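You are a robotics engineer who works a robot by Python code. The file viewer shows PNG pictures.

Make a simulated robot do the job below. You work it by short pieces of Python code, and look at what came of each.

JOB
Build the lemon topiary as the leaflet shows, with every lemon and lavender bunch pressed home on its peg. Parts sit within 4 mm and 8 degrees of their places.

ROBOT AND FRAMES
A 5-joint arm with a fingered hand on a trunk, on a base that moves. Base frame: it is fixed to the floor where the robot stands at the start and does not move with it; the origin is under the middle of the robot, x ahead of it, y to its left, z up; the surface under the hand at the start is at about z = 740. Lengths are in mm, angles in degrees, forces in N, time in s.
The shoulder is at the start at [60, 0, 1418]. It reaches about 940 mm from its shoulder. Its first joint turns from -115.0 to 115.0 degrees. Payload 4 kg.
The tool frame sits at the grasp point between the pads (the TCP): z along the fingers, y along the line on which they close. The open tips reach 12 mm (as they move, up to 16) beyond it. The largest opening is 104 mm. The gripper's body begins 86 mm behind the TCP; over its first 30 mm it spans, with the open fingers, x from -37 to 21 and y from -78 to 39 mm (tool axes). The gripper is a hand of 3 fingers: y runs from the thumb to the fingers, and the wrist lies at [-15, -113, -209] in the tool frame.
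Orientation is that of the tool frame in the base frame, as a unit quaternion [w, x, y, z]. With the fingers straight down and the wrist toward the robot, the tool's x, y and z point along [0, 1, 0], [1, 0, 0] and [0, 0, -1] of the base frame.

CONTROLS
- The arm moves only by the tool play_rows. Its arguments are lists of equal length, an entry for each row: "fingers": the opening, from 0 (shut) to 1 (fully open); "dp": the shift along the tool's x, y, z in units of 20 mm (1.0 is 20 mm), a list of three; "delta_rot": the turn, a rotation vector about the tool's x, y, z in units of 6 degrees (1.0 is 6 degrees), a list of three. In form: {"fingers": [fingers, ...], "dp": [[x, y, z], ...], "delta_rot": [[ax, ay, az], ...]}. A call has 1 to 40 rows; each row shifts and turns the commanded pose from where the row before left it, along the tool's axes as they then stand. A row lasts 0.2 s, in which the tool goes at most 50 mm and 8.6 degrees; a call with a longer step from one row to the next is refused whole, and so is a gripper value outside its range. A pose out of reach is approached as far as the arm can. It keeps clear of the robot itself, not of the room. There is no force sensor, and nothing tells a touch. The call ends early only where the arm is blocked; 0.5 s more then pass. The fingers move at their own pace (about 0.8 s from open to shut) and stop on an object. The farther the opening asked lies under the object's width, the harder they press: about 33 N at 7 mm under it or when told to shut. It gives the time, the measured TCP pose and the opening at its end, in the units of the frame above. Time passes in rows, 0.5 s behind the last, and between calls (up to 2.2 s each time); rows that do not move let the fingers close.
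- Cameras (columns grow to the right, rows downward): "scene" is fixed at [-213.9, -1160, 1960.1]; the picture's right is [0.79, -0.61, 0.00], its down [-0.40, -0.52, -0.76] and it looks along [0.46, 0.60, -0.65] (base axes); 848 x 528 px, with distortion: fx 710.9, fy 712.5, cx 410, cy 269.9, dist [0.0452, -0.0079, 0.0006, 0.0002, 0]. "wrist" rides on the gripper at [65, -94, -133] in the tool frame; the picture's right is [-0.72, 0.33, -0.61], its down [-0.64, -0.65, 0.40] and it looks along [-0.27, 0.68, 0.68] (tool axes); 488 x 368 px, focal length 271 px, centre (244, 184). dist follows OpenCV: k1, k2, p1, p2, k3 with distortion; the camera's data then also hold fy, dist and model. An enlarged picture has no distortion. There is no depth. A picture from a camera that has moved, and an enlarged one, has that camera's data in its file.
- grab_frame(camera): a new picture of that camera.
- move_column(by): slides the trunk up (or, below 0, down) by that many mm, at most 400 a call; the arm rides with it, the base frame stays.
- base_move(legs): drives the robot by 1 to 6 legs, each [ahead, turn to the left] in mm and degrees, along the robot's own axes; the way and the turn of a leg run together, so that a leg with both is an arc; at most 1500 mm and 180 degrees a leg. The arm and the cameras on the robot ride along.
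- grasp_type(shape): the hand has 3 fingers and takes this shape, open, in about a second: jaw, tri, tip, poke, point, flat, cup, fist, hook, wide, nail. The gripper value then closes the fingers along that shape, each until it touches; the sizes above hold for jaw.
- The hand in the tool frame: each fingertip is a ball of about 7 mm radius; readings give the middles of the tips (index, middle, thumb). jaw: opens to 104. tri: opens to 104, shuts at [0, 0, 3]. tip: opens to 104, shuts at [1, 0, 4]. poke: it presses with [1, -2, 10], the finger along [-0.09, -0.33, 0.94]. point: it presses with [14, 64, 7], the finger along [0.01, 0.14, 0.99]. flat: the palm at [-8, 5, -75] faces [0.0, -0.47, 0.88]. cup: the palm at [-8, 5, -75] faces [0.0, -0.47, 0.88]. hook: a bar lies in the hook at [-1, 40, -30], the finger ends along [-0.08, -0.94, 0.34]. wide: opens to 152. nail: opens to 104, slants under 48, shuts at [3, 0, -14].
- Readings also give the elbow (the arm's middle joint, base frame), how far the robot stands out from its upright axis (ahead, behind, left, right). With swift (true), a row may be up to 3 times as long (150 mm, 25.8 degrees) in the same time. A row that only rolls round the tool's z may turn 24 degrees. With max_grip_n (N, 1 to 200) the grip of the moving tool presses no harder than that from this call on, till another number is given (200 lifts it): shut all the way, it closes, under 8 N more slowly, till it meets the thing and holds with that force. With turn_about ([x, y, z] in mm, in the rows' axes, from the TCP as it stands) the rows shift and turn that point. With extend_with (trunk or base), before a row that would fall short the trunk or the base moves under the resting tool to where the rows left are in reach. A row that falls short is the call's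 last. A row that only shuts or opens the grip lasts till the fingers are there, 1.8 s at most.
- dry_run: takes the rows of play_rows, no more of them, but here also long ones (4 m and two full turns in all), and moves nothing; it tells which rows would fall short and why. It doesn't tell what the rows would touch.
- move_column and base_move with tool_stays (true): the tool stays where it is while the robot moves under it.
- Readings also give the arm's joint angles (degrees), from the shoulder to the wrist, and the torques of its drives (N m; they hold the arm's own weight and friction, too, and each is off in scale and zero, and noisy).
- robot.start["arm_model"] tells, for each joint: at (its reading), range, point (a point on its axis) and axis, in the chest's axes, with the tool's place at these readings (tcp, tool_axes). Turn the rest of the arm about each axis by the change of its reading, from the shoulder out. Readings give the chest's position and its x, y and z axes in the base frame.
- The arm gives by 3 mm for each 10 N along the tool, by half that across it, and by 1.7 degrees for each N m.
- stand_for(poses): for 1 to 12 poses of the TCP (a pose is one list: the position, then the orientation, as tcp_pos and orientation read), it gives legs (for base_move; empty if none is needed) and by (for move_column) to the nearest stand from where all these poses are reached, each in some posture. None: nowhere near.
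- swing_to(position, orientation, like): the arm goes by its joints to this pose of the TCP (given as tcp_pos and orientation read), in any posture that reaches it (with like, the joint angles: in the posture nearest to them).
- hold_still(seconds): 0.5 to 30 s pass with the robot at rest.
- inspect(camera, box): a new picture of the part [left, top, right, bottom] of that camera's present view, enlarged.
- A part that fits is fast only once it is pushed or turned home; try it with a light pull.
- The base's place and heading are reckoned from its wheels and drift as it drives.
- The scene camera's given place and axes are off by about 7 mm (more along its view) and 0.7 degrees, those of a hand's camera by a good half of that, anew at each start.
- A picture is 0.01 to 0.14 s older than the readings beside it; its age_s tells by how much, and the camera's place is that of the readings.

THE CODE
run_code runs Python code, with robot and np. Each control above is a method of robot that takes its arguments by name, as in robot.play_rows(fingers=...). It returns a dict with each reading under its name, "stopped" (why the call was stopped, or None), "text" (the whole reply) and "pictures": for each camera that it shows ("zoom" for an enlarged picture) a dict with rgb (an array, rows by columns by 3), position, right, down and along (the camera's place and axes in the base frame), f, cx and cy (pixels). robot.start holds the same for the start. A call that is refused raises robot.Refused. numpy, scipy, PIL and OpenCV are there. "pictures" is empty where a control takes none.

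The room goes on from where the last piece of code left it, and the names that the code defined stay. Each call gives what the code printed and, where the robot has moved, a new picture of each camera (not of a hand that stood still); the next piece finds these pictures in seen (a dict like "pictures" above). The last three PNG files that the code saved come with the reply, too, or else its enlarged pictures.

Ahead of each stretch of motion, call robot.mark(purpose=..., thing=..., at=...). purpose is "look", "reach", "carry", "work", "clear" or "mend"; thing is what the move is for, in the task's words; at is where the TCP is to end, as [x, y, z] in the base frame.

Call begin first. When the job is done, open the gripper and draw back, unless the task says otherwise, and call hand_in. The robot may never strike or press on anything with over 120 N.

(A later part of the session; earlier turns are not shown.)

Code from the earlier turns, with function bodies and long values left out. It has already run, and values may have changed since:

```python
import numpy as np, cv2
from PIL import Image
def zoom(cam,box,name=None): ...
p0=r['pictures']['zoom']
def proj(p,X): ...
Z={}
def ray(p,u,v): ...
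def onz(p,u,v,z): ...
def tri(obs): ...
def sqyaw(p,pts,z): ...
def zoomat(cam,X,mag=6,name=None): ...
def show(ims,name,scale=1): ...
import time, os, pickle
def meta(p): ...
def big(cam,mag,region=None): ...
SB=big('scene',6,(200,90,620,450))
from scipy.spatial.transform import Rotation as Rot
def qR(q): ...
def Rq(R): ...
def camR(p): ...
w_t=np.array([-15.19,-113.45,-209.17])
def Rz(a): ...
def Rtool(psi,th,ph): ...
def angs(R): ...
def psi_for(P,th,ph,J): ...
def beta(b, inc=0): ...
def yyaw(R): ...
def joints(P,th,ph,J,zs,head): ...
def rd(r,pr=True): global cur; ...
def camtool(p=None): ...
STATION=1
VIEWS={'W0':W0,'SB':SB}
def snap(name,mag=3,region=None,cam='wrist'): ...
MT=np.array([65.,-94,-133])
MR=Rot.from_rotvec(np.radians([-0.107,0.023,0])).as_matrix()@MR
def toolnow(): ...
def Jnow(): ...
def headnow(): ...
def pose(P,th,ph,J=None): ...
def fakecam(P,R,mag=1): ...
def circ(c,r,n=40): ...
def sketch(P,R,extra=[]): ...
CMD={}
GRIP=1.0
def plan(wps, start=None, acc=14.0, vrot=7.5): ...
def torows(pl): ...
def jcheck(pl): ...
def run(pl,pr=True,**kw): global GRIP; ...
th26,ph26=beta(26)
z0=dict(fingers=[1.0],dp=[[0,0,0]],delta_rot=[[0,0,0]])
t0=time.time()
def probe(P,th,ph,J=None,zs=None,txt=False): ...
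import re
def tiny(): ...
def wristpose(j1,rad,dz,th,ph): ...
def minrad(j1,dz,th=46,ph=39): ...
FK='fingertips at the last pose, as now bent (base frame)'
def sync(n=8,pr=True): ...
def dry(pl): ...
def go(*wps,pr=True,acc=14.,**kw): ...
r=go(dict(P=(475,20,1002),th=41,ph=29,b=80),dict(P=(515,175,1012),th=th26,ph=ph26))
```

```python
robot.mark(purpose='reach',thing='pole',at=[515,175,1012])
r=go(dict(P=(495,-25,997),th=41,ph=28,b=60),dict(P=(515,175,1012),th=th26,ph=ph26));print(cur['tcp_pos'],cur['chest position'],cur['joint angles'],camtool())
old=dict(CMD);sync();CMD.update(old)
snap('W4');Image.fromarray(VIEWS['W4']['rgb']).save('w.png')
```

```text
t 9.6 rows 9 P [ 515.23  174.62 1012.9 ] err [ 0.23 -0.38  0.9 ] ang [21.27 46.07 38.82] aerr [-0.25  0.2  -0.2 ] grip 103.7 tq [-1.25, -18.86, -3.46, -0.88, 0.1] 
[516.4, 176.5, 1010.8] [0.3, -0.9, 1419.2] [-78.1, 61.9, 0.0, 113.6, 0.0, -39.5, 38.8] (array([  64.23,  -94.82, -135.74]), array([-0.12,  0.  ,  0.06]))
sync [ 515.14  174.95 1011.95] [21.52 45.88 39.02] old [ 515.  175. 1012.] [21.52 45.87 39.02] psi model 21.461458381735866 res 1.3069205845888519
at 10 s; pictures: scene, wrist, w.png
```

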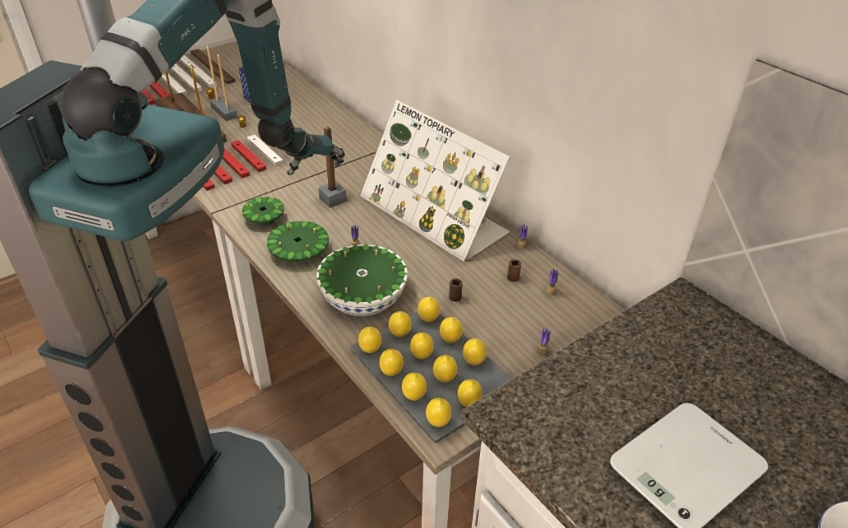

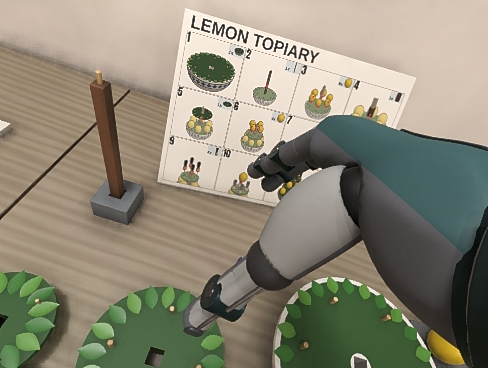

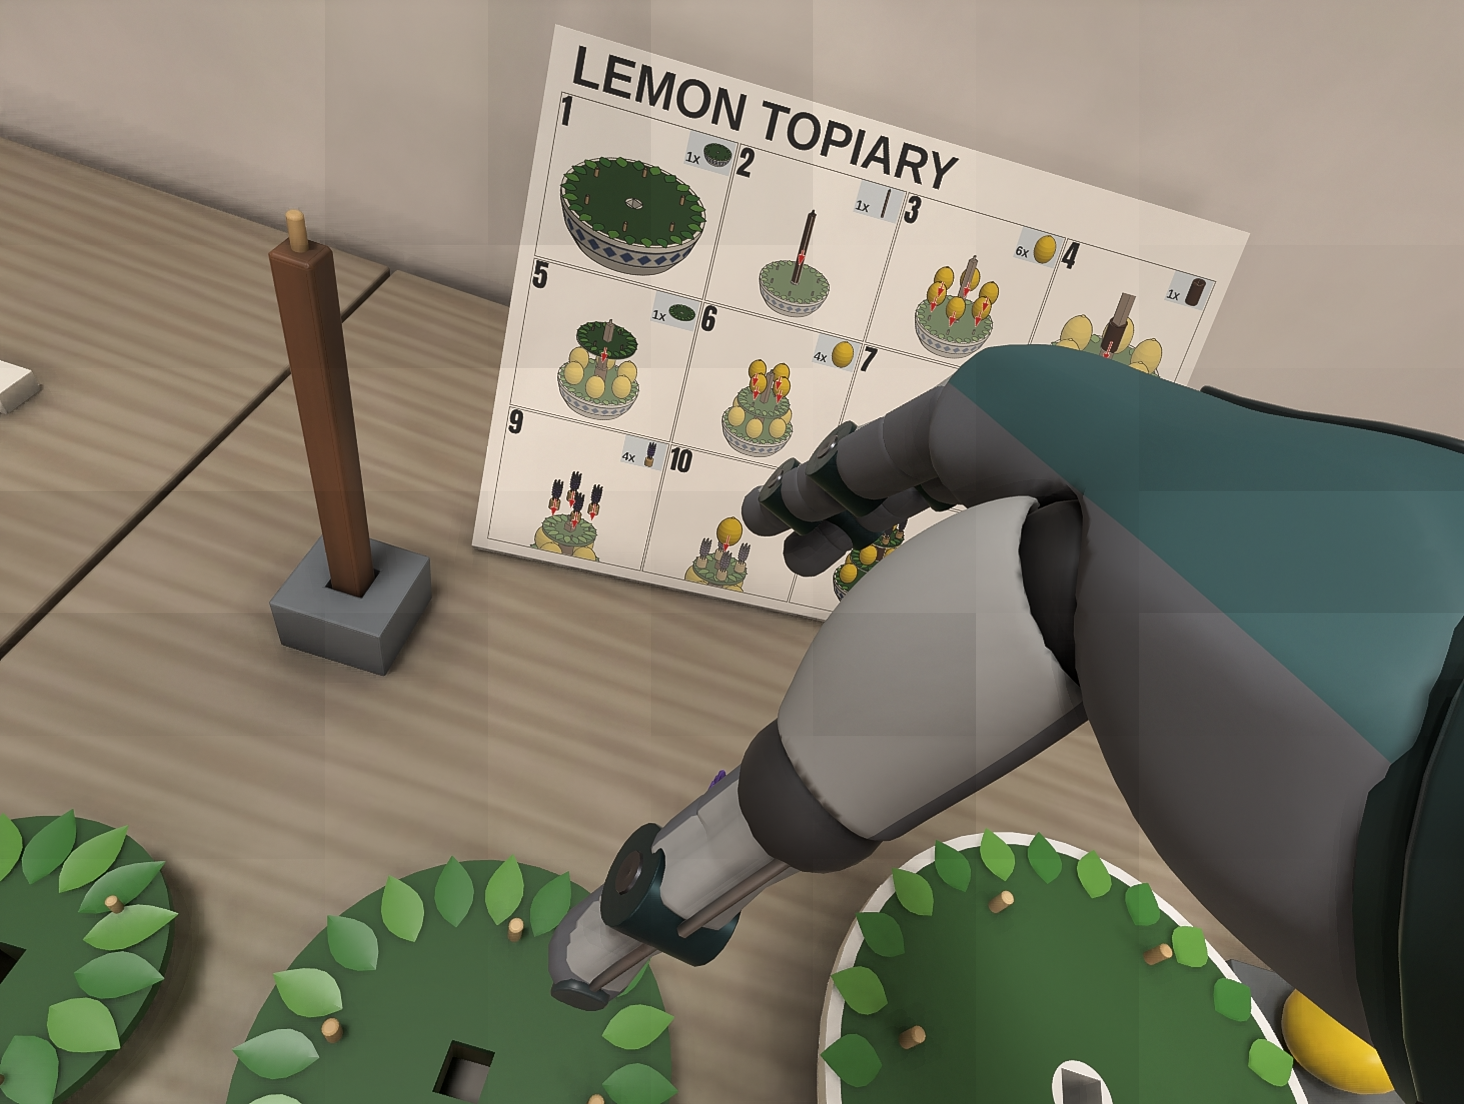

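```python
from scipy.sparse import lil_matrix
SB['st']=None
S2=snap('S2',6,(220,110,360,280),cam='scene')
LM={};OBS={}
CAL=dict(scene=np.zeros(6),mount=np.zeros(6),st={0:np.zeros(3),1:np.zeros(3)},view={})
STC={0:np.zeros(2),1:np.zeros(2)};FIXST=1
def rv(v): return Rot.from_rotvec(np.radians(v)).as_matrix()
def stT(s,C=None):
    d=(C or CAL)['st'][s];R=Rz(d[2]);c=np.r_[STC[s],0];return R,c+np.r_[d[:2],0]-R@c
def cam(p,C=None,name=None):
    C=C or CAL
    if isinstance(p,str): name=p;p=VIEWS[p]
    if '_R' not in p: p['_R']=camR(p)
    R=p['_R'];X=np.array(p['position'],float)
    if p['cam']=='scene': R=rv(C['scene'][3:])@R;X=X+C['scene'][:3]
    else:
        X=X+R@C['mount'][:3];R=R@rv(C['mount'][3:])
        if name in C['view']: e=C['view'][name];X=X+e[:3];R=rv(e[3:])@R
        Rs,ts=stT(p['st'],C);X=Rs@X+ts;R=Rs@R
    return dict(position=X,right=R[:,0],down=R[:,1],along=R[:,2],f=p['f'],cx=p['cx'],cy=p['cy'],rgb=p['rgb'])
VSIG=np.array([.5,.5,.5,.1,.1,.1])
def BA(pr=True,fixlm=False,only=None):
    obs={k:o for k,o in OBS.items() if k[1] in LM and (only is None or k[0] in only)}
    vs=sorted({k[0] for k in obs});wv=[v for v in vs if VIEWS[v]['cam']=='wrist']
    cnt={}
    for k in obs: cnt[k[1]]=cnt.get(k[1],0)+1
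    ls=sorted(l for l in cnt if cnt[l]>=2 or fixlm);li={l:i for i,l in enumerate(ls)}
    ss=sorted({VIEWS[v]['st'] for v in wv}-{FIXST})
    by={v:[(li[k[1]],)+tuple(o) for k,o in obs.items() if k[0]==v and k[1] in li] for v in vs};by={v:np.array(a) for v,a in by.items() if len(a)}
    x0=np.r_[CAL['scene'],CAL['mount'],np.ravel([CAL['st'][s] for s in ss]),np.ravel([CAL['view'].get(v,np.zeros(6)) for v in wv])]
    sig=np.r_[8,8,8,.7,.7,.7,3,3,3,.4,.4,.4,np.tile([15,15,1.5],len(ss)),np.tile(VSIG,len(wv))];nc=len(x0)
    X=np.array([LM[l]['X'] for l in ls],float)
    def unpack(x):
        C=dict(scene=x[:6],mount=x[6:12],st=dict(CAL['st']),view=dict(CAL['view']));i=12
        for s in ss: C['st'][s]=x[i:i+3];i+=3
        for v in wv: C['view'][v]=x[i:i+6];i+=6
        return C
    def resv(C,X,v):
        a=by[v];return ((proj(cam(v,C),X[a[:,0].astype(int)])-a[:,1:3])/a[:,3:4]).ravel()
    x=x0.copy();N=nc+3*len(ls)
    for it in range(12):
        C=unpack(x);H=np.zeros((N,N));g=np.zeros(N)
        H[np.arange(nc),np.arange(nc)]+=1/sig**2;g[:nc]+=x/sig**2
        for v in by:
            r0=resv(C,X,v);n=len(r0)//2
            if VIEWS[v]['cam']=='scene': idx=list(range(6))
            else:
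                idx=list(range(6,12))+list(range(12+3*len(ss)+6*wv.index(v),12+3*len(ss)+6*wv.index(v)+6))
                if VIEWS[v]['st'] in ss: k=12+3*ss.index(VIEWS[v]['st']);idx+=[k,k+1,k+2]
            Jm=np.zeros((2*n,N))
            for k in idx: xx=x.copy();xx[k]+=1e-3;Jm[:,k]=(resv(unpack(xx),X,v)-r0)/1e-3
            ii=by[v][:,0].astype(int)
            for k in range(3):
                XX=X.copy();XX[:,k]+=1e-3;Jm[np.arange(2*n),nc+3*np.repeat(ii,2)+k]=(resv(C,XX,v)-r0)/1e-3
            e=np.repeat(np.linalg.norm(r0.reshape(-1,2),axis=1),2);wt=1/(1+(e/3)**2) if it>2 else 1/np.maximum(1,e/10)
            H+=Jm.T@(Jm*wt[:,None]);g+=Jm.T@(r0*wt)
        H[np.arange(nc,N),np.arange(nc,N)]+=1e6 if fixlm else 1e-4
        if fixlm: H[np.arange(12),np.arange(12)]+=1e9;g[:12]=0
        d=-np.linalg.solve(H,g);x+=d[:nc];X+=d[nc:].reshape(-1,3)
        if it>4 and np.abs(d).max()<1e-2: break
    CAL.update(unpack(x));sd=np.sqrt(np.diag(np.linalg.inv(H)))
    for l in ls: LM[l]['X']=X[li[l]];LM[l]['sd']=sd[nc+3*li[l]:nc+3*li[l]+3]
    if pr:
        if not fixlm: print('scene',x[:6],'mount',x[6:12],'sd',sd[6:12]);print('st',{s:CAL['st'][s] for s in ss})
        else: print('st',{s:CAL['st'][s] for s in ss})
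        for v in list(by)[-(pr if pr is not True else 99):]:
            e=np.linalg.norm(resv(CAL,X,v).reshape(-1,2)*by[v][:,3:4],axis=1)
            print(v,len(e),'med %.2f max %.1f'%(np.median(e),e.max()),ls[int(by[v][e.argmax(),0])],CAL['view'].get(v,''))
def conv(p,q,uv): return proj(q,p['position']+1000*ray(p,*uv))
man={'W0':dict(lTL=(473,17),lTR=(863,379),lBL=(206,326),lBR=(685,654),tb147=(550,805),tb88=(519,664),tb27=(611,648),tb326=(719,733),sock=(634,778),tp0=(168,477),tp270=(199,599),h1=(105,288),h2=(175,282)),
'W2':dict(lTR=(569,54),lBR=(478,477),tb147=(183,858),tb88=(122,674),tb27=(287,574),tb326=(466,614),tb267=(542,743),tb207=(433,880),sock=(347,731),sl1=(627,556),sl2=(644,430)),
'W3':dict(lTR=(705,114),lBR=(612,519),sock=(513,781)),
'W4':dict(lTL=(555,24),lTR=(1250,233),lBL=(473,546),tb88=(917,1033),tb27=(1006,897),tb326=(1165,950),tp0=(516,924),tp90=(331,1026),poletip=(294,214),h1=(381,637),h2=(430,559),h0=(270,602))}
for v,d in man.items():
    for l,uv in d.items(): OBS[v,l]=uv+((4. if v=='W3' else 1.5),)
for z,d in [(p0,dict(lTL=(307,28),lTR=(649,200),lBR=(513,516),lBL=(198,318))),(Z['bowl'],dict(sock=(405.5,250),tb147=(218,236),tb88=(308,130),tb27=(489,120),tb326=(590,217),tb267=(506,329),tb207=(314,340))),(Z['plates'],dict(tp90=(439,255),tp0=(586,269),tp270=(546,363))),(Z['pole'],dict(h0=(325,394),h1=(388,448),h2=(489,407),poletip=(377,24))),(Z['sleeves'],dict(sl1=(138,395),sl2=(483,281)))]:
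    for l,uv in d.items(): OBS['SB',l]=tuple(conv(z,SB,uv))+(3. if z is p0 else 1.5,)
def trilm(l): return tri([(cam(k[0]),o[0],o[1]) for k,o in OBS.items() if k[1]==l])[0]
for l in {k[1] for k in OBS}: LM[l]=dict(X=trilm(l),type='man')
BA()
for l in sorted(LM): print(l,LM[l]['X'],LM[l]['sd'])
tiny()
```

```text
scene [12.48 -0.36  3.58 -0.26 -0.39  0.72] mount [-0.25  1.98 -5.41 -0.11  0.16 -0.15] sd [2.07 2.83 2.02 0.25 0.23 0.18]
st {0: array([-0.93,  0.07,  0.64])}
SB 20 med 0.48 max 2.0 h2 
W0 13 med 0.48 max 1.2 tb326 [-0.    0.   -0.14 -0.04  0.01  0.  ]
W2 11 med 0.36 max 0.9 tb207 [-0.27  0.01 -0.12  0.03  0.07 -0.04]
W3 3 med 2.77 max 3.7 lBR [ 0.1   0.15  0.06  0.03 -0.04  0.05]
W4 12 med 0.40 max 2.1 h2 [ 0.12 -0.16  0.18 -0.02 -0.04 -0.04]
h0 [644.25 388.3  779.2 ] [3.27 3.97 4.28]
h1 [643.36 328.51 779.96] [3.15 3.37 3.74]
h2 [702.39 328.72 779.37] [3.36 3.56 3.88]
lBL [745.66 320.41 745.78] [3.77 3.72 4.19]
lBR [798.14 -96.46 744.96] [4.07 3.13 4.02]
lTL [ 894.38  339.02 1005.57] [4.07 3.95 3.72]
lTR [ 944.32  -77.37 1005.65] [4.02 3.28 3.84]
poletip [673.33 359.19 990.96] [3.29 3.54 3.5 ]
sl1 [ 692.04 -185.2   790.43] [3.65 2.88 3.69]
sl2 [ 861.03 -217.95  790.52] [4.28 3.26 4.25]
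sock [513.02 -34.83 810.05] [2.96 2.47 3.07]
tb147 [447.53   6.94 822.75] [2.79 2.35 2.99]
tb207 [444.7  -70.76 822.26] [2.88 2.35 3.04]
tb267 [ 510.45 -112.35  822.52] [3.05 2.47 3.13]
tb27 [582.38   2.33 822.31] [3.03 2.57 3.13]
tb326 [579.4  -76.02 822.28] [3.12 2.57 3.14]
tb88 [516.36  43.61 822.12] [2.86 2.47 3.03]
tp0 [523.73 210.56 791.08] [2.84 2.69 3.28]
tp270 [470.73 159.32 791.49] [2.98 2.61 3.3 ]
tp90 [472.13 263.02 791.1 ] [2.74 2.72 3.39]
at 10 s; pictures: t.png
```

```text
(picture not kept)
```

```python
def crop_at(c,X,half):
    u,v=proj(c,X);u0,v0=int(round(u))-half,int(round(v))-half
    h,w_=c['rgb'].shape[:2]
    if u0<0 or v0<0 or u0+2*half>=w_ or v0+2*half>=h: return None
    return c['rgb'][v0:v0+2*half+1,u0:u0+2*half+1].astype(np.float32),u0,v0
def det_peg(c,X):
    z=(X-c['position'])@c['along']
    if z<30: return
    s=c['f']/z;cr=crop_at(c,X,int(13*s)+2)
    if cr is None: return
    im,u0,v0=cr;im=cv2.GaussianBlur(im,(0,0),0.6)
    q=(im[...,0]-im[...,1])/(im[...,0]+im[...,1]+10)
    m=(q>-0.02)&((im[...,0]-im[...,2])/(im[...,0]+im[...,2]+10)>0.13)
    n,lab,stt,cen=cv2.connectedComponentsWithStats(m.astype(np.uint8))
    pu=proj(c,X)-[u0,v0];best=None
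    for i in range(1,n):
        A=stt[i,4]/s/s
        if 25<A<170 and np.linalg.norm(cen[i]-pu)<6*s and (best is None or np.linalg.norm(cen[i]-pu)<np.linalg.norm(cen[best]-pu)): best=i
    if best is None: return
    pts=np.vstack([circ(X+[0,0,h],3.0,16) for h in(-7,7)]);A=cv2.contourArea(cv2.convexHull(np.float32(proj(c,pts))))
    ratio=stt[best,4]/A
    if not .75<ratio<1.3: return
    return cen[best][0]+u0,cen[best][1]+v0,ratio
def ortho(c,X,e1,e2,half,res):
    g=np.arange(-half,half+1)*res;a,b=np.meshgrid(g,g)
    pts=X+a[...,None]*e1+b[...,None]*e2
    if ((pts[[0,0,-1,-1],[0,-1,0,-1]]-c['position'])@c['along']).min()<30: return
    uv=proj(c,pts).astype(np.float32);h,w_=c['rgb'].shape[:2]
    k=int(half*0.6);inn=uv[half-k:half+k+1,half-k:half+k+1]
    if inn.min()<0 or inn[...,0].max()>w_-1 or inn[...,1].max()>h-1: return
    return cv2.remap(c['rgb'],uv[...,0],uv[...,1],cv2.INTER_CUBIC,borderMode=cv2.BORDER_REPLICATE).astype(np.float32)
def chan(im,kind):
    if kind=='leaf':
        g=(im[...,1]-np.maximum(im[...,0],im[...,2]))/(im.sum(-1)+30)
        return cv2.GaussianBlur(im[...,1]*np.clip(g/0.05,0,1)+ (1-np.clip(g/0.05,0,1))*np.percentile(im[...,1],15),(0,0),1.2)
    return cv2.GaussianBlur(im.mean(-1),(0,0),1.2)
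def det_patch(c,l,srch=5,thr=0.85):
    L=LM[l];res=L['res'];h=L['half'];s=int(srch/res)
    if (c['position']-L['X'])@np.cross(L['e1'],L['e2'])*L['sgn']/np.linalg.norm(c['position']-L['X'])<0.3: return
    ref=cam(L['ref']);d=ray(ref,*OBS[L['ref'],l][:2]);n=np.cross(L['e1'],L['e2']);Xr=ref['position']+d*((L['X']-ref['position'])@n)/(d@n)
    T=ortho(ref,Xr,L['e1'],L['e2'],h,res);I=ortho(c,L['X'],L['e1'],L['e2'],h+s,res)
    if T is None or I is None: return
    cc=cv2.matchTemplate(chan(I,L['type']),chan(T,L['type']),cv2.TM_CCOEFF_NORMED)
    j,i=np.unravel_index(cc.argmax(),cc.shape)
    if cc[j,i]<thr or min(i,j)==0 or max(i,j)==2*s: return
    di=(cc[j,i-1]-cc[j,i+1])/(2*(cc[j,i-1]+cc[j,i+1]-2*cc[j,i]));dj=(cc[j-1,i]-cc[j+1,i])/(2*(cc[j-1,i]+cc[j+1,i]-2*cc[j,i]))
    u,v=proj(c,L['X']+(i+di-s)*res*L['e1']+(j+dj-s)*res*L['e2'])
    return u,v,cc[j,i]
def detect(v,srch=5,names=None):
    c=cam(v);n=0
    for l,L in LM.items():
        if L['type']=='man' or L.get('gone') or L.get('ref')==v or (names and not l.startswith(names)): continue
        o=det_peg(c,L['X']) if L['type']=='peg' else det_patch(c,l,srch)
        if o: OBS[v,l]=(o[0],o[1],dict(peg=.5,leaf=.8,patch=.35)[L['type']]);n+=1
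        else: OBS.pop((v,l),None)
    return n
cS=cam('SB')
for l in list(LM):
    if l[0]=='t': LM[l[1:]]=dict(X=LM[l]['X']-[0,0,7],type='peg')
LM['p180']=dict(X=LM['p90']['X']+LM['p270']['X']-LM['p0']['X'],type='peg')
a,b,c_=LM['lTL']['X'],LM['lTR']['X'],LM['lBL']['X'];e1=(b-a)/np.linalg.norm(b-a);e2=c_-a-e1*((c_-a)@e1);e2/=np.linalg.norm(e2)
pts=[(x,y) for x in(170,400,640,860,1040) for y in(85,)]+[(x,y) for x in(520,1000,1480) for y in(200,640,1080)]+[(1900,200),(1900,640),(80,640),(80,1080),(280,430),(750,460),(1230,420),(1710,440),(275,860),(750,870),(1230,900),(1710,880),(275,1290),(750,1330),(1230,1260),(1710,1280),(1700,1080)]
for i,(x,y) in enumerate(pts):
    X=a+(b-a)*x/2000+(c_-a)*y/1500;l='L%d'%i
    LM[l]=dict(X=X,type='patch',e1=e1,e2=e2,sgn=-1,res=.5,half=36,ref='SB');OBS['SB',l]=tuple(proj(cS,X))+(.35,)
def addleaves(pre,C,ref,rmin,rmax):
    c=cam(ref);I=ortho(c,C,np.array([1.,0,0]),np.array([0,1.,0]),260,.5)
    g=(I[...,1]-np.maximum(I[...,0],I[...,2]))/(I.sum(-1)+30);G=I[...,1]*(g>0.04)
    yy,xx=np.mgrid[-260:261,-260:261];rr=np.hypot(xx,yy)/2
    bg=np.median(G[(rr>16)&(rr<rmin-14)]);m=cv2.erode(((G>bg*1.17)&(rr>rmin-18)&(rr<rmax+18)).astype(np.uint8),np.ones((5,5)))
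    n,lab,stt,cen=cv2.connectedComponentsWithStats(m);k=0
    for i in range(1,n):
        q=(cen[i]-260)/2
        if 150<stt[i,4]<1400 and rmin<np.hypot(*q)<rmax:
            l='%s%d'%(pre,k);k+=1;X=C+np.r_[q,0]
            LM[l]=dict(X=X,type='leaf',e1=np.array([1.,0,0]),e2=np.array([0,1.,0]),sgn=1,res=.4,half=32,ref=ref);OBS[ref,l]=tuple(proj(c,X))+(.8,)
    return k
print(addleaves('Bl',LM['sock']['X']+[0,0,1],'SB',88,112))
print(addleaves('Pl',(LM['p90']['X']+LM['p270']['X'])/2-[0,0,6],'S2',58,82))
for rep in range(2):
    for v in ['SB','S2','W0','W2','W3','W4']: print(v,detect(v,6),end='; ')
    BA(pr=rep==1)
for l in sorted(LM):
    if LM[l]['type'] in('peg','man'): print(l,LM[l]['X'])
print(np.array([LM[l]['X'][2] for l in LM if l.startswith('Bl')]))
def toolpose(p,st=True):
    if isinstance(p,str): name=p;p=VIEWS[p]
    else: name=None
    R=camR(p);X=np.array(p['position'],float)
    if name in CAL['view']: e=CAL['view'][name];X=X+e[:3];R=rv(e[3:])@R
    R=R@MR.T;X=X-R@MT
    if st: Rs,ts=stT(p['st']);X=Rs@X+ts;R=Rs@R
    return X,R
def overlay(c,lines,centre,half,scale=2,circles=[]):
    u,v=proj(c,centre);u0,v0=u-half,v-half;n=int(2*half*scale)
    im=cv2.warpAffine(c['rgb'],np.float32([[scale,0,-u0*scale],[0,scale,-v0*scale]]),(n,n),flags=cv2.INTER_CUBIC)
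    for l in lines:
        col=(255,0,255)
        if isinstance(l,tuple): l,col=l
        cv2.polylines(im,[np.int32((proj(c,np.array(l,float))-[u0,v0])*scale*16)],False,col,1,cv2.LINE_AA,4)
    return im
def sphere(c,X,r):
    d=X-c['position'];D=np.linalg.norm(d);d=d/D;a=np.cross(d,[0.1,0.2,1]);a/=np.linalg.norm(a);b=np.cross(d,a);t=np.linspace(0,2*np.pi,40)
    return X+r*D/np.sqrt(D*D-r*r)*(np.cos(t)[:,None]*a+np.sin(t)[:,None]*b)
P,R=toolpose('W4');tips=P+np.array(cur['fingertips'])@R.T;c=cam('W4');cs=cam('S2')
show([overlay(c,[sphere(c,t,7) for t in tips],tips[0],100),overlay(c,[sphere(c,t,7) for t in tips],tips[2],100),overlay(cs,[sphere(cs,t,7) for t in tips],tips[1],66,3),overlay(cs,[sphere(cs,t,7) for t in tips],tips[2],66,3)],'z1.png')
```

```text
24
20
SB 27; S2 11; W0 61; W2 42; W3 44; W4 45; SB 27; S2 11; W0 61; W2 42; W3 44; W4 44; scene [14.03 -3.47  5.54 -0.19 -0.25  0.77] mount [-0.53  2.07 -6.38 -0.18  0.1  -0.11] sd [1.69 2.63 1.53 0.2  0.15 0.14]
st {0: array([-1.03, -0.97,  0.78])}
S2 31 med 0.13 max 0.4 Pl10 
SB 102 med 0.11 max 2.2 h2 
W0 74 med 0.10 max 4.5 Bl6 [-0.   -0.   -0.28 -0.06 -0.04  0.  ]
W2 53 med 0.14 max 0.9 sl1 [-0.58 -0.64  0.07  0.01  0.1   0.02]
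W3 47 med 0.08 max 3.1 lBR [ 0.42  1.1   0.13  0.08 -0.08 -0.07]
W4 56 med 0.15 max 2.4 h2 [ 0.11 -0.45  0.06 -0.02 -0.    0.04]
b147 [445.77   7.17 816.44]
b207 [442.83 -70.8  816.46]
b267 [ 509.17 -112.2   816.39]
b27 [580.95   2.34 816.34]
b326 [578.1  -75.69 816.3 ]
b88 [514.79  43.78 816.46]
h0 [642.3  388.78 779.62]
h1 [641.76 329.42 779.76]
h2 [700.89 329.75 779.03]
lBL [744.05 321.45 745.38]
lBR [797.38 -95.69 744.04]
lTL [ 893.56  340.12 1005.07]
lTR [ 944.09  -76.78 1004.78]
p0 [521.72 211.11 785.36]
p180 [417.76 212.88 785.09]
p270 [468.93 159.54 785.52]
p90 [470.24 263.9  785.14]
poletip [672.12 359.71 991.08]
sl1 [ 691.1  -184.83  789.64]
sl2 [ 860.31 -217.53  789.36]
sock [511.91 -34.26 809.69]
tb147 [446.23   7.4  822.62]
tb207 [443.42 -70.42 822.15]
tb267 [ 509.3  -112.02  822.21]
tb27 [581.18   2.84 822.03]
tb326 [578.3  -75.59 821.91]
tb88 [515.03  44.09 822.01]
tp0 [522.15 211.16 791.03]
tp270 [469.03 159.83 791.54]
tp90 [470.41 263.4  791.64]
[810.47 810.93 810.86 810.71 810.86 811.32 811.06 811.32 810.65 811.33 811.18 811.24 811.03 811.54 811.32 811.05 811.39 811.31 811.36 810.82 810.91 811.13
 811.23 810.95]
at 10 s; pictures: z1.png
```

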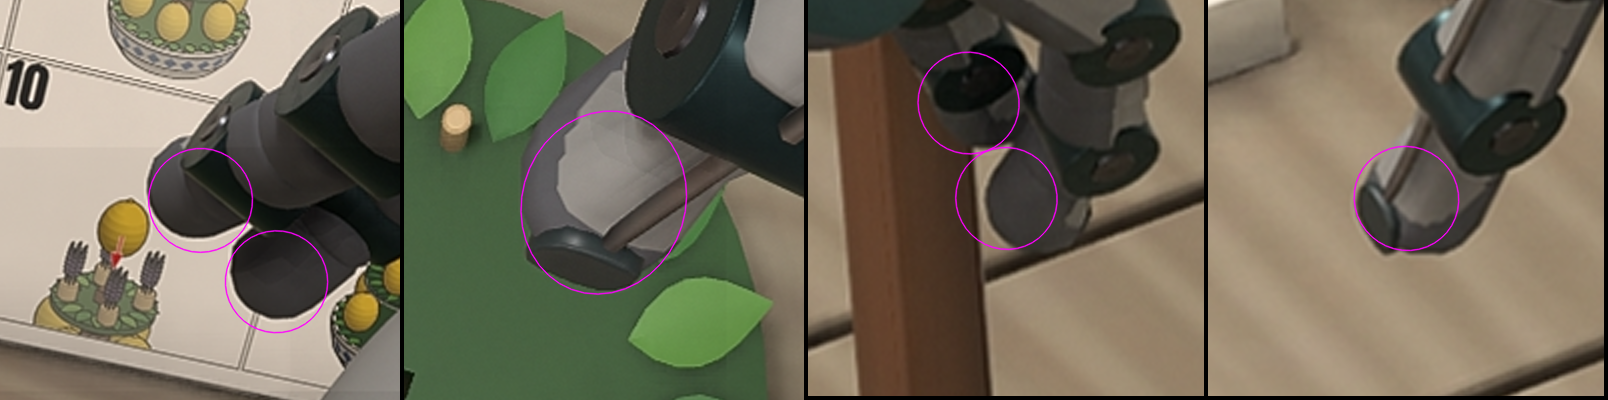

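```python
def fuse(p):
    if p['cam']!='wrist' or p.get('fused'): return
    R=camR(p)@MR.T;X=p['position']-R@MT
    R2=qR(p['rd']['orientation']);X=(X+np.array(p['rd']['tcp_pos']))/2
    R=rv(np.degrees(Rot.from_matrix(R2@R.T).as_rotvec())*0.4)@R;C=R@MR
    p.update(position=X+R@MT,right=C[:,0],down=C[:,1],along=C[:,2],fused=True);p['_R']=C
for v in VIEWS: fuse(VIEWS[v])
def snap(name,mag=3,region=None,cam='wrist'):
    p=big(cam,mag,region);p['rd']=cur;p['st']=STATION;p['cmd']=dict(CMD);fuse(p);VIEWS[name]=p;tiny();return p
VSIG=np.array([.6,.6,.6,.07,.07,.07])
def tcam(mag=3,C=None):
    C=C or CAL;R=MR@rv(C['mount'][3:]);return dict(position=MT+MR@C['mount'][:3],right=R[:,0],down=R[:,1],along=R[:,2],f=270.7*mag,cx=244*mag,cy=184*mag)
tp=np.array(cur['fingertips']);c=cam('W4');u0=proj(c,tips[0])-100;u2=proj(c,tips[2])-100
TIPOBS=[(tp[0],u0+np.array([195,187])/2,3.),(tp[1],u0+np.array([278,270])/2,3.),(tp[2],u2+np.array([603-404,197])/2,4.)]
def extra_res(C): 
    t=tcam(3,C);return np.concatenate([(proj(t,X)-uv)/s for X,uv,s in TIPOBS]+[[f(C)] for f in EXTRA])
EXTRA=[]
import inspect as _insp
def BA(pr=True,fixlm=False,only=None):
    obs={k:o for k,o in OBS.items() if k[1] in LM and (only is None or k[0] in only)}
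    vs=sorted({k[0] for k in obs},key=list(VIEWS).index);wv=[v for v in vs if VIEWS[v]['cam']=='wrist']
    cnt={}
    for k in obs: cnt[k[1]]=cnt.get(k[1],0)+1
    ls=sorted(l for l in cnt if cnt[l]>=2 or fixlm);li={l:i for i,l in enumerate(ls)}
    ss=sorted({VIEWS[v]['st'] for v in wv}-{FIXST})
    by={v:[(li[k[1]],)+tuple(o) for k,o in obs.items() if k[0]==v and k[1] in li] for v in vs};by={v:np.array(a) for v,a in by.items() if len(a)}
    x0=np.r_[CAL['scene'],CAL['mount'],np.ravel([CAL['st'][s] for s in ss]),np.ravel([CAL['view'].get(v,np.zeros(6)) for v in wv])]
    sig=np.r_[8,8,8,.7,.7,.7,3,3,4,.4,.4,.4,np.tile([15,15,1.5],len(ss)),np.tile(VSIG,len(wv))];nc=len(x0)
    X=np.array([LM[l]['X'] for l in ls],float)
    def unpack(x):
        C=dict(scene=x[:6],mount=x[6:12],st=dict(CAL['st']),view=dict(CAL['view']));i=12
        for s in ss: C['st'][s]=x[i:i+3];i+=3
        for v in wv: C['view'][v]=x[i:i+6];i+=6
        return C
    def resv(C,X,v):
        a=by[v];return ((proj(cam(v,C),X[a[:,0].astype(int)])-a[:,1:3])/a[:,3:4]).ravel()
    x=x0.copy();N=nc+3*len(ls)
    for it in range(14):
        C=unpack(x);H=np.zeros((N,N));g=np.zeros(N)
        H[np.arange(nc),np.arange(nc)]+=1/sig**2;g[:nc]+=x/sig**2
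        r0=extra_res(C);Jm=np.zeros((len(r0),N))
        for k in range(12): xx=x.copy();xx[k]+=1e-3;Jm[:,k]=(extra_res(unpack(xx))-r0)/1e-3
        H+=Jm.T@Jm;g+=Jm.T@r0
        for v in by:
            r0=resv(C,X,v);n=len(r0)//2
            if VIEWS[v]['cam']=='scene': idx=list(range(6))
            else:
                idx=list(range(6,12))+list(range(12+3*len(ss)+6*wv.index(v),12+3*len(ss)+6*wv.index(v)+6))
                if VIEWS[v]['st'] in ss: k=12+3*ss.index(VIEWS[v]['st']);idx+=[k,k+1,k+2]
            Jm=np.zeros((2*n,N))
            for k in idx: xx=x.copy();xx[k]+=1e-3;Jm[:,k]=(resv(unpack(xx),X,v)-r0)/1e-3
            ii=by[v][:,0].astype(int)
            for k in range(3):
                XX=X.copy();XX[:,k]+=1e-3;Jm[np.arange(2*n),nc+3*np.repeat(ii,2)+k]=(resv(C,XX,v)-r0)/1e-3
            e=np.repeat(np.linalg.norm(r0.reshape(-1,2),axis=1),2);wt=1/(1+(e/2.5)**2) if it>3 else 1/np.maximum(1,e/5)
            H+=Jm.T@(Jm*wt[:,None]);g+=Jm.T@(r0*wt)
        H[np.arange(nc,N),np.arange(nc,N)]+=1e9 if fixlm else 1e-4
        if fixlm: H[np.arange(12),np.arange(12)]+=1e9;g[:12]=0
        d=-np.linalg.solve(H,g);x+=d[:nc];X+=d[nc:].reshape(-1,3)
        if it>5 and np.abs(d).max()<1e-2: break
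    CAL.update(unpack(x));sd=np.sqrt(np.diag(np.linalg.inv(H)))
    if not fixlm:
        for l in ls: LM[l]['X']=X[li[l]];LM[l]['sd']=sd[nc+3*li[l]:nc+3*li[l]+3]
    if pr:
        if not fixlm: print('scene',x[:6],'mount',x[6:12],'sd',sd[6:12],'extra',extra_res(CAL))
        print('st',{s:CAL['st'][s] for s in ss[-2:]})
        for v in list(by)[-(pr if pr is not True else 99):]:
            e=np.linalg.norm(resv(CAL,X,v).reshape(-1,2)*by[v][:,3:4],axis=1)
            print(v,len(e),'med %.2f max %.1f'%(np.median(e),e.max()),ls[int(by[v][e.argmax(),0])],CAL['view'].get(v,''))
BA()
for l in ['poletip','sock','h1','lBL','lBR']: print(l,LM[l]['X'])
def box(C,R,hw,z0,z1):
    cs=np.array([(1,1),(-1,1),(-1,-1),(1,-1),(1,1)])*hw
    L=[C+np.c_[cs,np.full(5,z)]@R.T for z in(z0,z1)]
    return L+[np.array([L[0][i],L[1][i]]) for i in range(4)]
def cyl(C,R,r,z0,z1): return [C+circ((0,0,z),r)@R.T for z in(z0,z1)]
T=LM['poletip']['X']
def polelines(T,R,L=235): return box(T,R,8,-14,-14-L)+cyl(T,R,3,0,-14)
ims=[]
for v,hf,sc in [('W4',60,3),('S2',45,4)]:
    for dz in(-10,-205): ims.append(overlay(cam(v),polelines(T,Rz(-1)),T+[0,0,dz],hf,sc))
show(ims,'z1.png')
```

```text
scene [16.71 -3.48  8.27 -0.26 -0.11  0.81] mount [-1.39  2.54 -5.67 -0.33  0.08 -0.23] sd [0.58 0.72 1.11 0.15 0.12 0.12] extra [ 0.71  0.88 -0.48  0.67 -0.08 -1.37]
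st {0: array([-2.12, -1.34,  0.86])}
W0 74 med 0.11 max 4.6 Bl6 [-0.   -0.   -0.59 -0.04 -0.    0.  ]
SB 102 med 0.11 max 2.2 h2 
W2 53 med 0.12 max 0.9 sl1 [-0.24 -0.05 -0.13  0.    0.09  0.02]
W3 47 med 0.07 max 3.2 lBR [-0.11  0.81  0.29  0.05 -0.07 -0.01]
W4 56 med 0.14 max 2.5 h2 [ 0.26 -0.74  0.39 -0.02 -0.02 -0.01]
S2 31 med 0.13 max 0.4 Pl10 
poletip [672.72 361.17 988.22]
sock [512.02 -33.73 807.53]
h1 [641.77 330.52 776.76]
lBL [744.13 322.55 742.08]
lBR [797.78 -95.14 741.11]
at 10 s; pictures: z1.png
```

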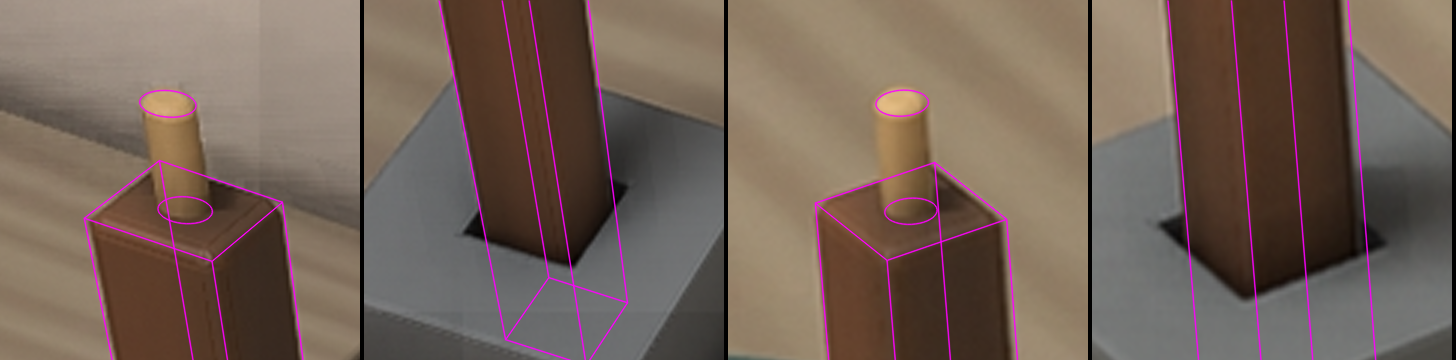

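```python
def toodo(X,s=None):
    R,t=stT(STATION if s is None else s);return R.T@(np.asarray(X,float)-t)
def tcp_for(X,pt,th,ph):
    # TCP (odometry frame) so that tool point pt lies at world point X
    Xo=toodo(X);P=Xo.copy()
    for i in range(5): P,R=pose(P,th,ph);P=Xo-R@np.asarray(pt,float)
    return pose(P,th,ph)
thp,php=beta(27.2)
G=np.array([672.7,361.2,924.])
Pg,Rg=tcp_for(G,(-2.5,0,3.5),thp,php);print(Pg,angs(Rg),yyaw(Rg))
Ppre=Pg-65*Rg[:,2]
robot.mark(purpose='reach',thing='pole',at=Pg.tolist())
r=go(dict(P=Ppre-Rg[:,2]*35,th=thp,ph=php,g=0.5,b=30),dict(P=Ppre,v=25))
snap('W5');detect('W5');Image.fromarray(VIEWS['W5']['rgb'][200:1104,300:1200]).save('w.png')
def scenesnap(name,X,mag=6):
    p=zoomat('scene',X,mag);p['cam']='scene';p['st']=None;p['rd']=cur;VIEWS[name]=p;return p
scenesnap('S5',Ppre-[30,20,0]);Image.fromarray(VIEWS['S5']['rgb']).save('s.png')
```

```text
[672.71 361.82 928.26] [30.25 45.26 40.5 ] -0.9866268460681239
t 11.9 rows 9 P [671.03 332.63 984.49] err [-1.17  0.52 -1.58] ang [28.2  45.52 40.39] aerr [-0.1   0.26 -0.1 ] grip 51.1 tq [-0.78, -24.35, -7.03, -0.9, 0.06]
at 12 s; pictures: scene, wrist, t.png, w.png, s.png
```

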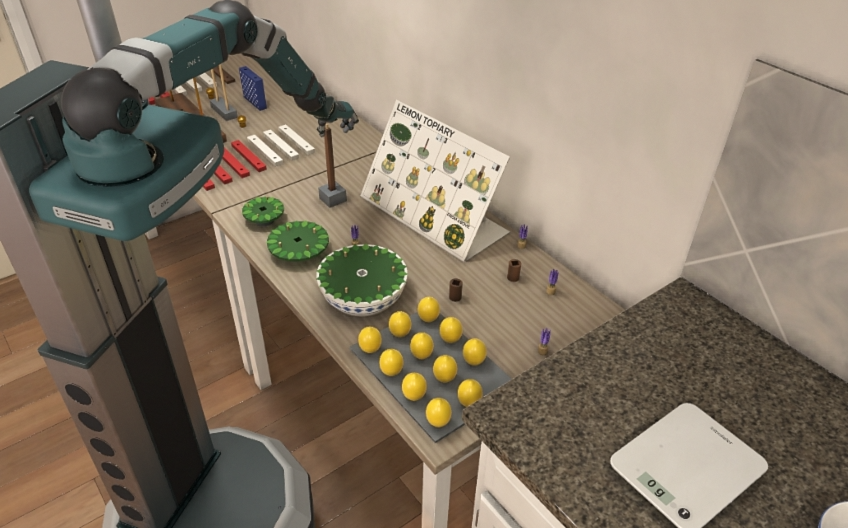

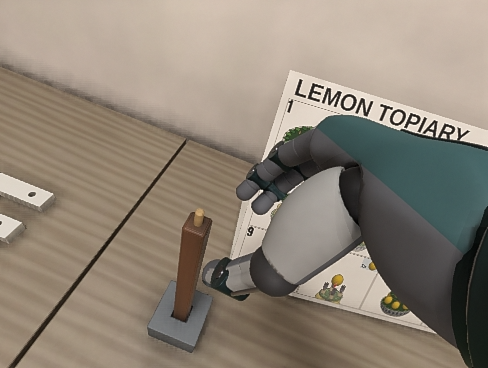

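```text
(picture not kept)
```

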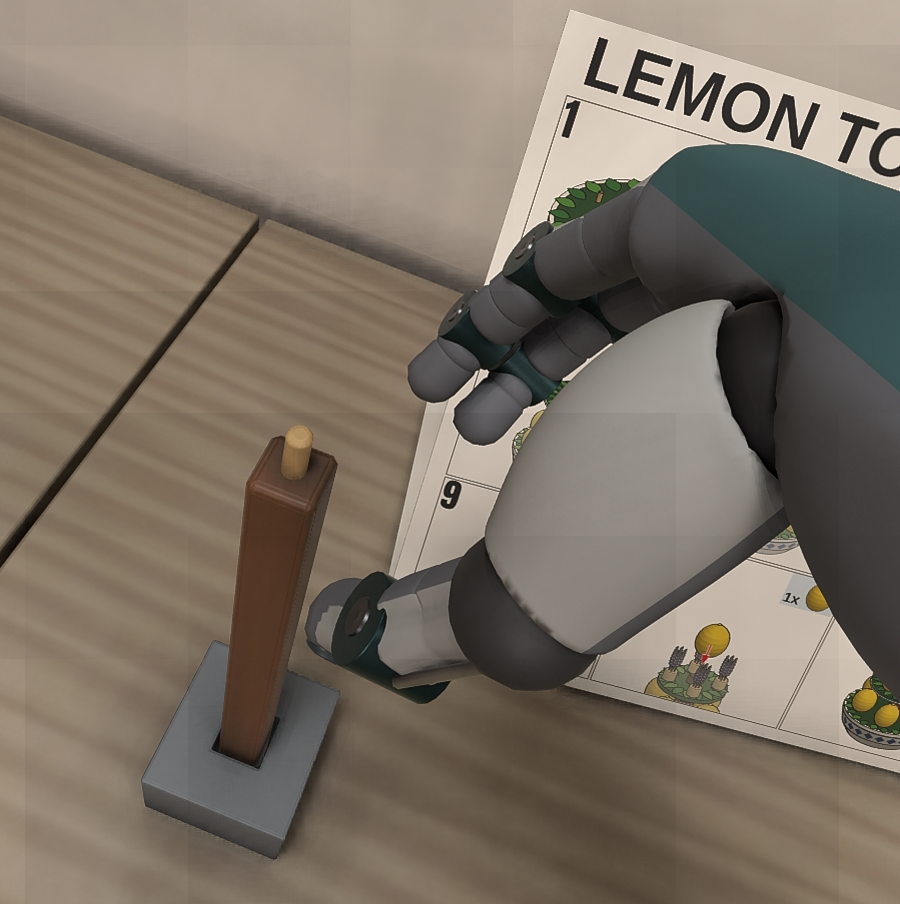

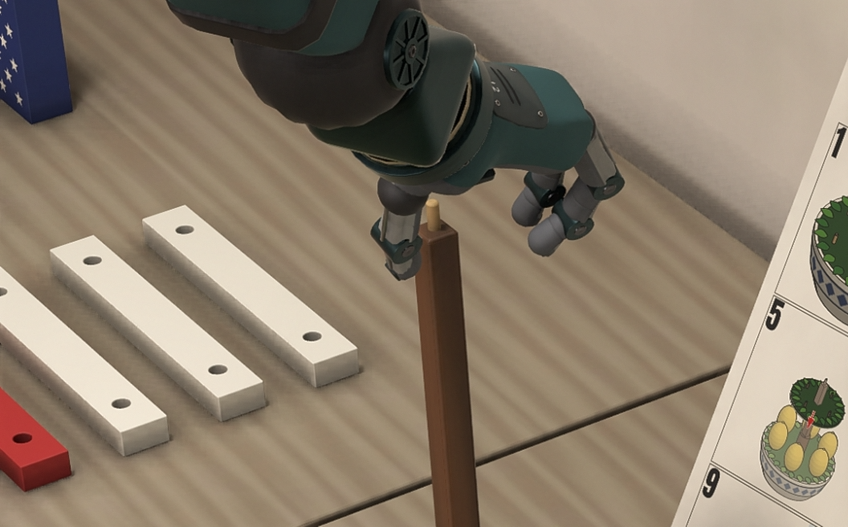

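```python
for l,uv in dict(poletip=(299,436),h0=(142,780),h1=(279,844),h2=(340,692)).items(): OBS['W5',l]=(uv[0]+300,uv[1]+200,1.5)
OBS['S5','poletip']=(432,202,1.2)
BA();T=LM['poletip']['X'];print(T,LM['sock']['X'])
P,R=toolpose('W5');print(P,angs(R),CMD['P']);tips=P+np.array(cur['fingertips'])@R.T;print(cur['fingertips'])
c=cam('W5');cs=cam('S5')
show([overlay(c,[sphere(c,t,7) for t in tips]+polelines(T,Rz(-1)),P+[0,10,0],200,1.6),overlay(cs,[sphere(cs,t,7) for t in tips]+polelines(T,Rz(-1)),P,128,2.5)],'z1.png')
```

```text
scene [17.86 -4.19  7.89 -0.26 -0.13  0.89] mount [-1.23  2.74 -5.78 -0.27  0.02 -0.26] sd [0.55 0.66 1.09 0.13 0.11 0.1 ] extra [ 0.75  0.94 -0.45  0.74 -0.18 -1.51]
st {0: array([-2.25, -1.39,  0.85])}
W0 74 med 0.10 max 4.5 Bl6 [-0.   -0.   -0.57 -0.02 -0.02  0.  ]
SB 102 med 0.12 max 2.5 h2 
W2 53 med 0.11 max 0.9 sl1 [-0.2  -0.03 -0.12  0.01  0.09  0.02]
W3 47 med 0.08 max 3.2 lBR [-0.13  0.85  0.29  0.05 -0.07 -0.01]
W4 56 med 0.15 max 2.1 h2 [-0.07 -0.56  0.48 -0.03  0.    0.  ]
S2 31 med 0.13 max 0.4 Pl10 
W5 7 med 0.12 max 6.4 h1 [ 0.3  -0.23 -0.12 -0.   -0.01 -0.  ]
S5 1 med 0.39 max 0.4 poletip 
[671.53 361.19 988.84] [511.96 -33.51 807.69]
[671.45 332.72 985.69] [28.15 45.49 40.42] [672.2  332.12 986.07]
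[[6.9, 32.7, 4.0], [-11.3, 33.3, 4.1], [0.0, -33.8, 2.2]]
at 12 s; pictures: z1.png
```

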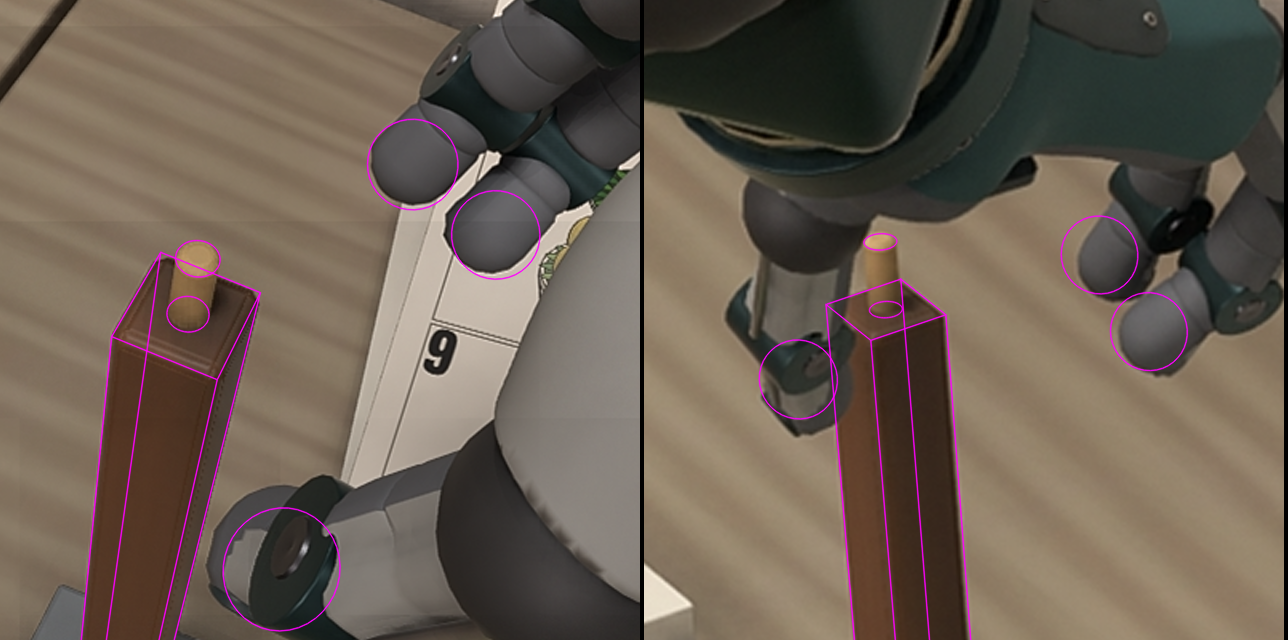

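```python
u0=proj(cs,P)-128
STIP=[('S5','W5',np.array(cur['fingertips'][i]),u0+np.array(uv)/2.5,s) for i,uv,s in[(0,(1110-644,262),3.),(1,(1157-644,337),3.),(2,(807-644,393),4.)]]
P4,R4=toolpose('W4');tp4=np.array(VIEWS['W4']['rd']['fingertips'])
u1=proj(c,P+[0,10,0])-200
TIPOBS+=[(np.array(cur['fingertips'][i]),u1+np.array(uv)/1.6,s) for i,uv,s in[(0,(413,161),2.5),(1,(491,229),2.5),(2,(273,556),5.)]]
def extra_res(C):
    t=tcam(3,C);r=[(proj(t,X)-uv)/s for X,uv,s in TIPOBS]
    for sv,wv,X,uv,s in STIP:
        P,R=toolpose(wv);r.append((proj(cam(sv,C),P+R@X)-uv)/s)
    return np.concatenate(r+[[f(C)] for f in EXTRA])
BA(pr=2);T=LM['poletip']['X'];print(T,LM['sock']['X'],LM['lBL']['X'])
G=T-[0,0,64]
Pg,Rg=tcp_for(G,(-2.3,0,3.5),thp,php);print(Pg)
Pg=Pg+[0.4,-0.3,0.3]
robot.mark(purpose='reach',thing='pole',at=Pg.tolist())
r=go(dict(P=Pg,g=0.36,v=22))
def grip(g,n=None,rows=1,pr=True):
    global GRIP
    kw={} if n is None else dict(max_grip_n=n)
    r=rd(robot.play_rows(fingers=[float(g)]*rows,dp=[[0,0,0]]*rows,delta_rot=[[0,0,0]]*rows,**kw),False);GRIP=g
    if pr: print('t',cur['t'],'grip',cur['grip_width'],cur['fingertips'],r['stopped'])
    return r
r=grip(0,20)
snap('W6',3,(122,92,366,368));scenesnap('S6',Pg-[0,0,30])
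detect('W6');P,R=toolpose('W6');tips=P+np.array(cur['fingertips'])@R.T
c=cam('W6');cs=cam('S6')
show([overlay(c,[sphere(c,t,7) for t in tips]+polelines(T,Rz(-1)),P-[0,0,10],250,1.28),overlay(cs,[sphere(cs,t,7) for t in tips]+polelines(T,Rz(-1)),P-[0,0,20],200,1.6)],'z1.png')
```

```text
scene [16.51 -3.61  6.34 -0.21 -0.17  0.88] mount [-0.98  2.98 -7.12 -0.25  0.01 -0.21] sd [0.48 0.55 0.76 0.13 0.11 0.09] extra [ 0.42  0.8  -0.83  0.51 -0.06 -2.71 -0.48  0.42  0.64  0.88  1.02  0.86 -0.77 -0.63 -0.45 -0.41 -0.39 -1.13]
st {0: array([-1.87, -1.06,  0.83])}
W5 7 med 0.12 max 6.3 h1 [ 0.15 -0.08  0.07  0.   -0.02  0.  ]
S5 1 med 0.34 max 0.3 poletip 
[670.25 361.07 990.17] [510.82 -33.02 808.68] [742.32 323.25 743.87]
[670.26 361.52 930.34]
t 13.5 rows 4 P [669.47 361.67 928.5 ] err [-1.18  0.45 -2.13] ang [30.24 45.38 40.72] aerr [-0.04  0.12  0.22] grip 35.4 tq [-0.97, -24.7, -7.36, -0.9, 0.06] 
t 15.2 grip 9.0 [[5.2, 7.4, 2.6], [-11.1, 11.1, 3.8], [-0.1, -13.3, 2.8]] None
at 15 s; pictures: scene, wrist, t.png, z1.png
```

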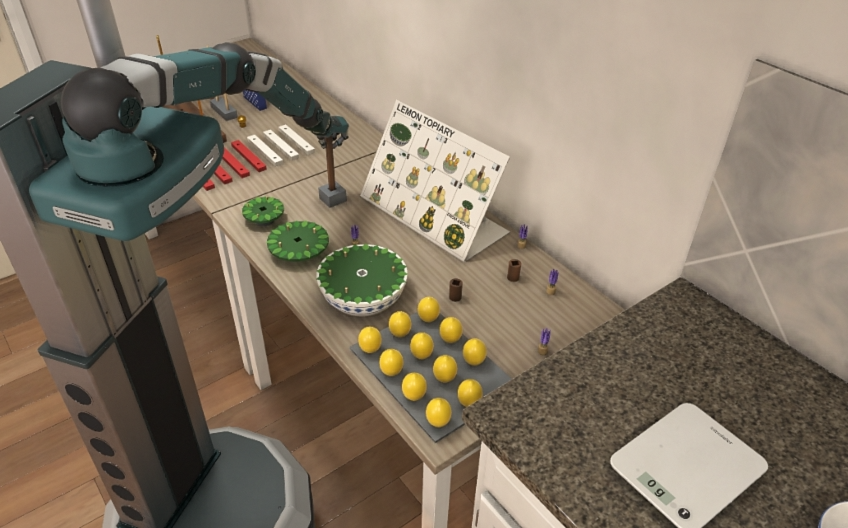

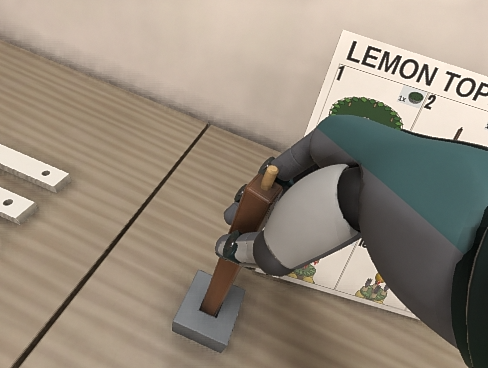

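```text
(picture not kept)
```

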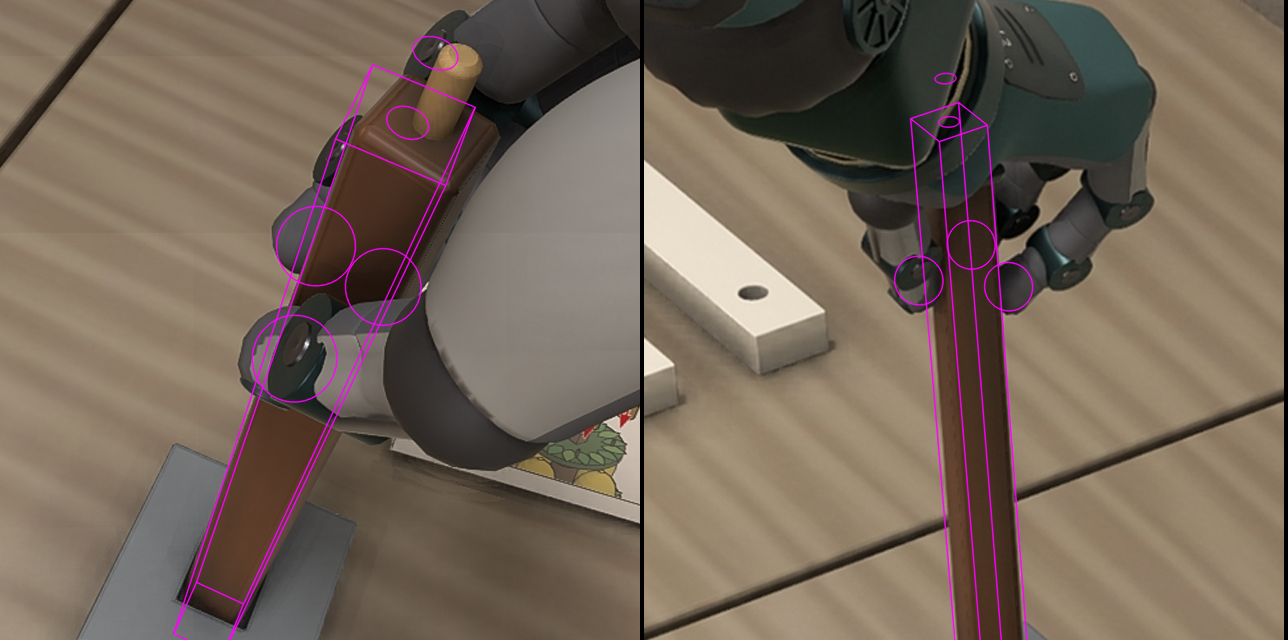

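```python
a=zoomat('wrist',P+[0,0,35],5);b=zoomat('wrist',T-[0,0,205],6);s1=zoomat('scene',T-[0,0,135],6)
show([a['rgb'],b['rgb']],'z1.png',1.6)
show([s1['rgb'][:,250:600]],'z2.png',2)
```

```text
at 15 s; pictures: z1.png, z2.png
```

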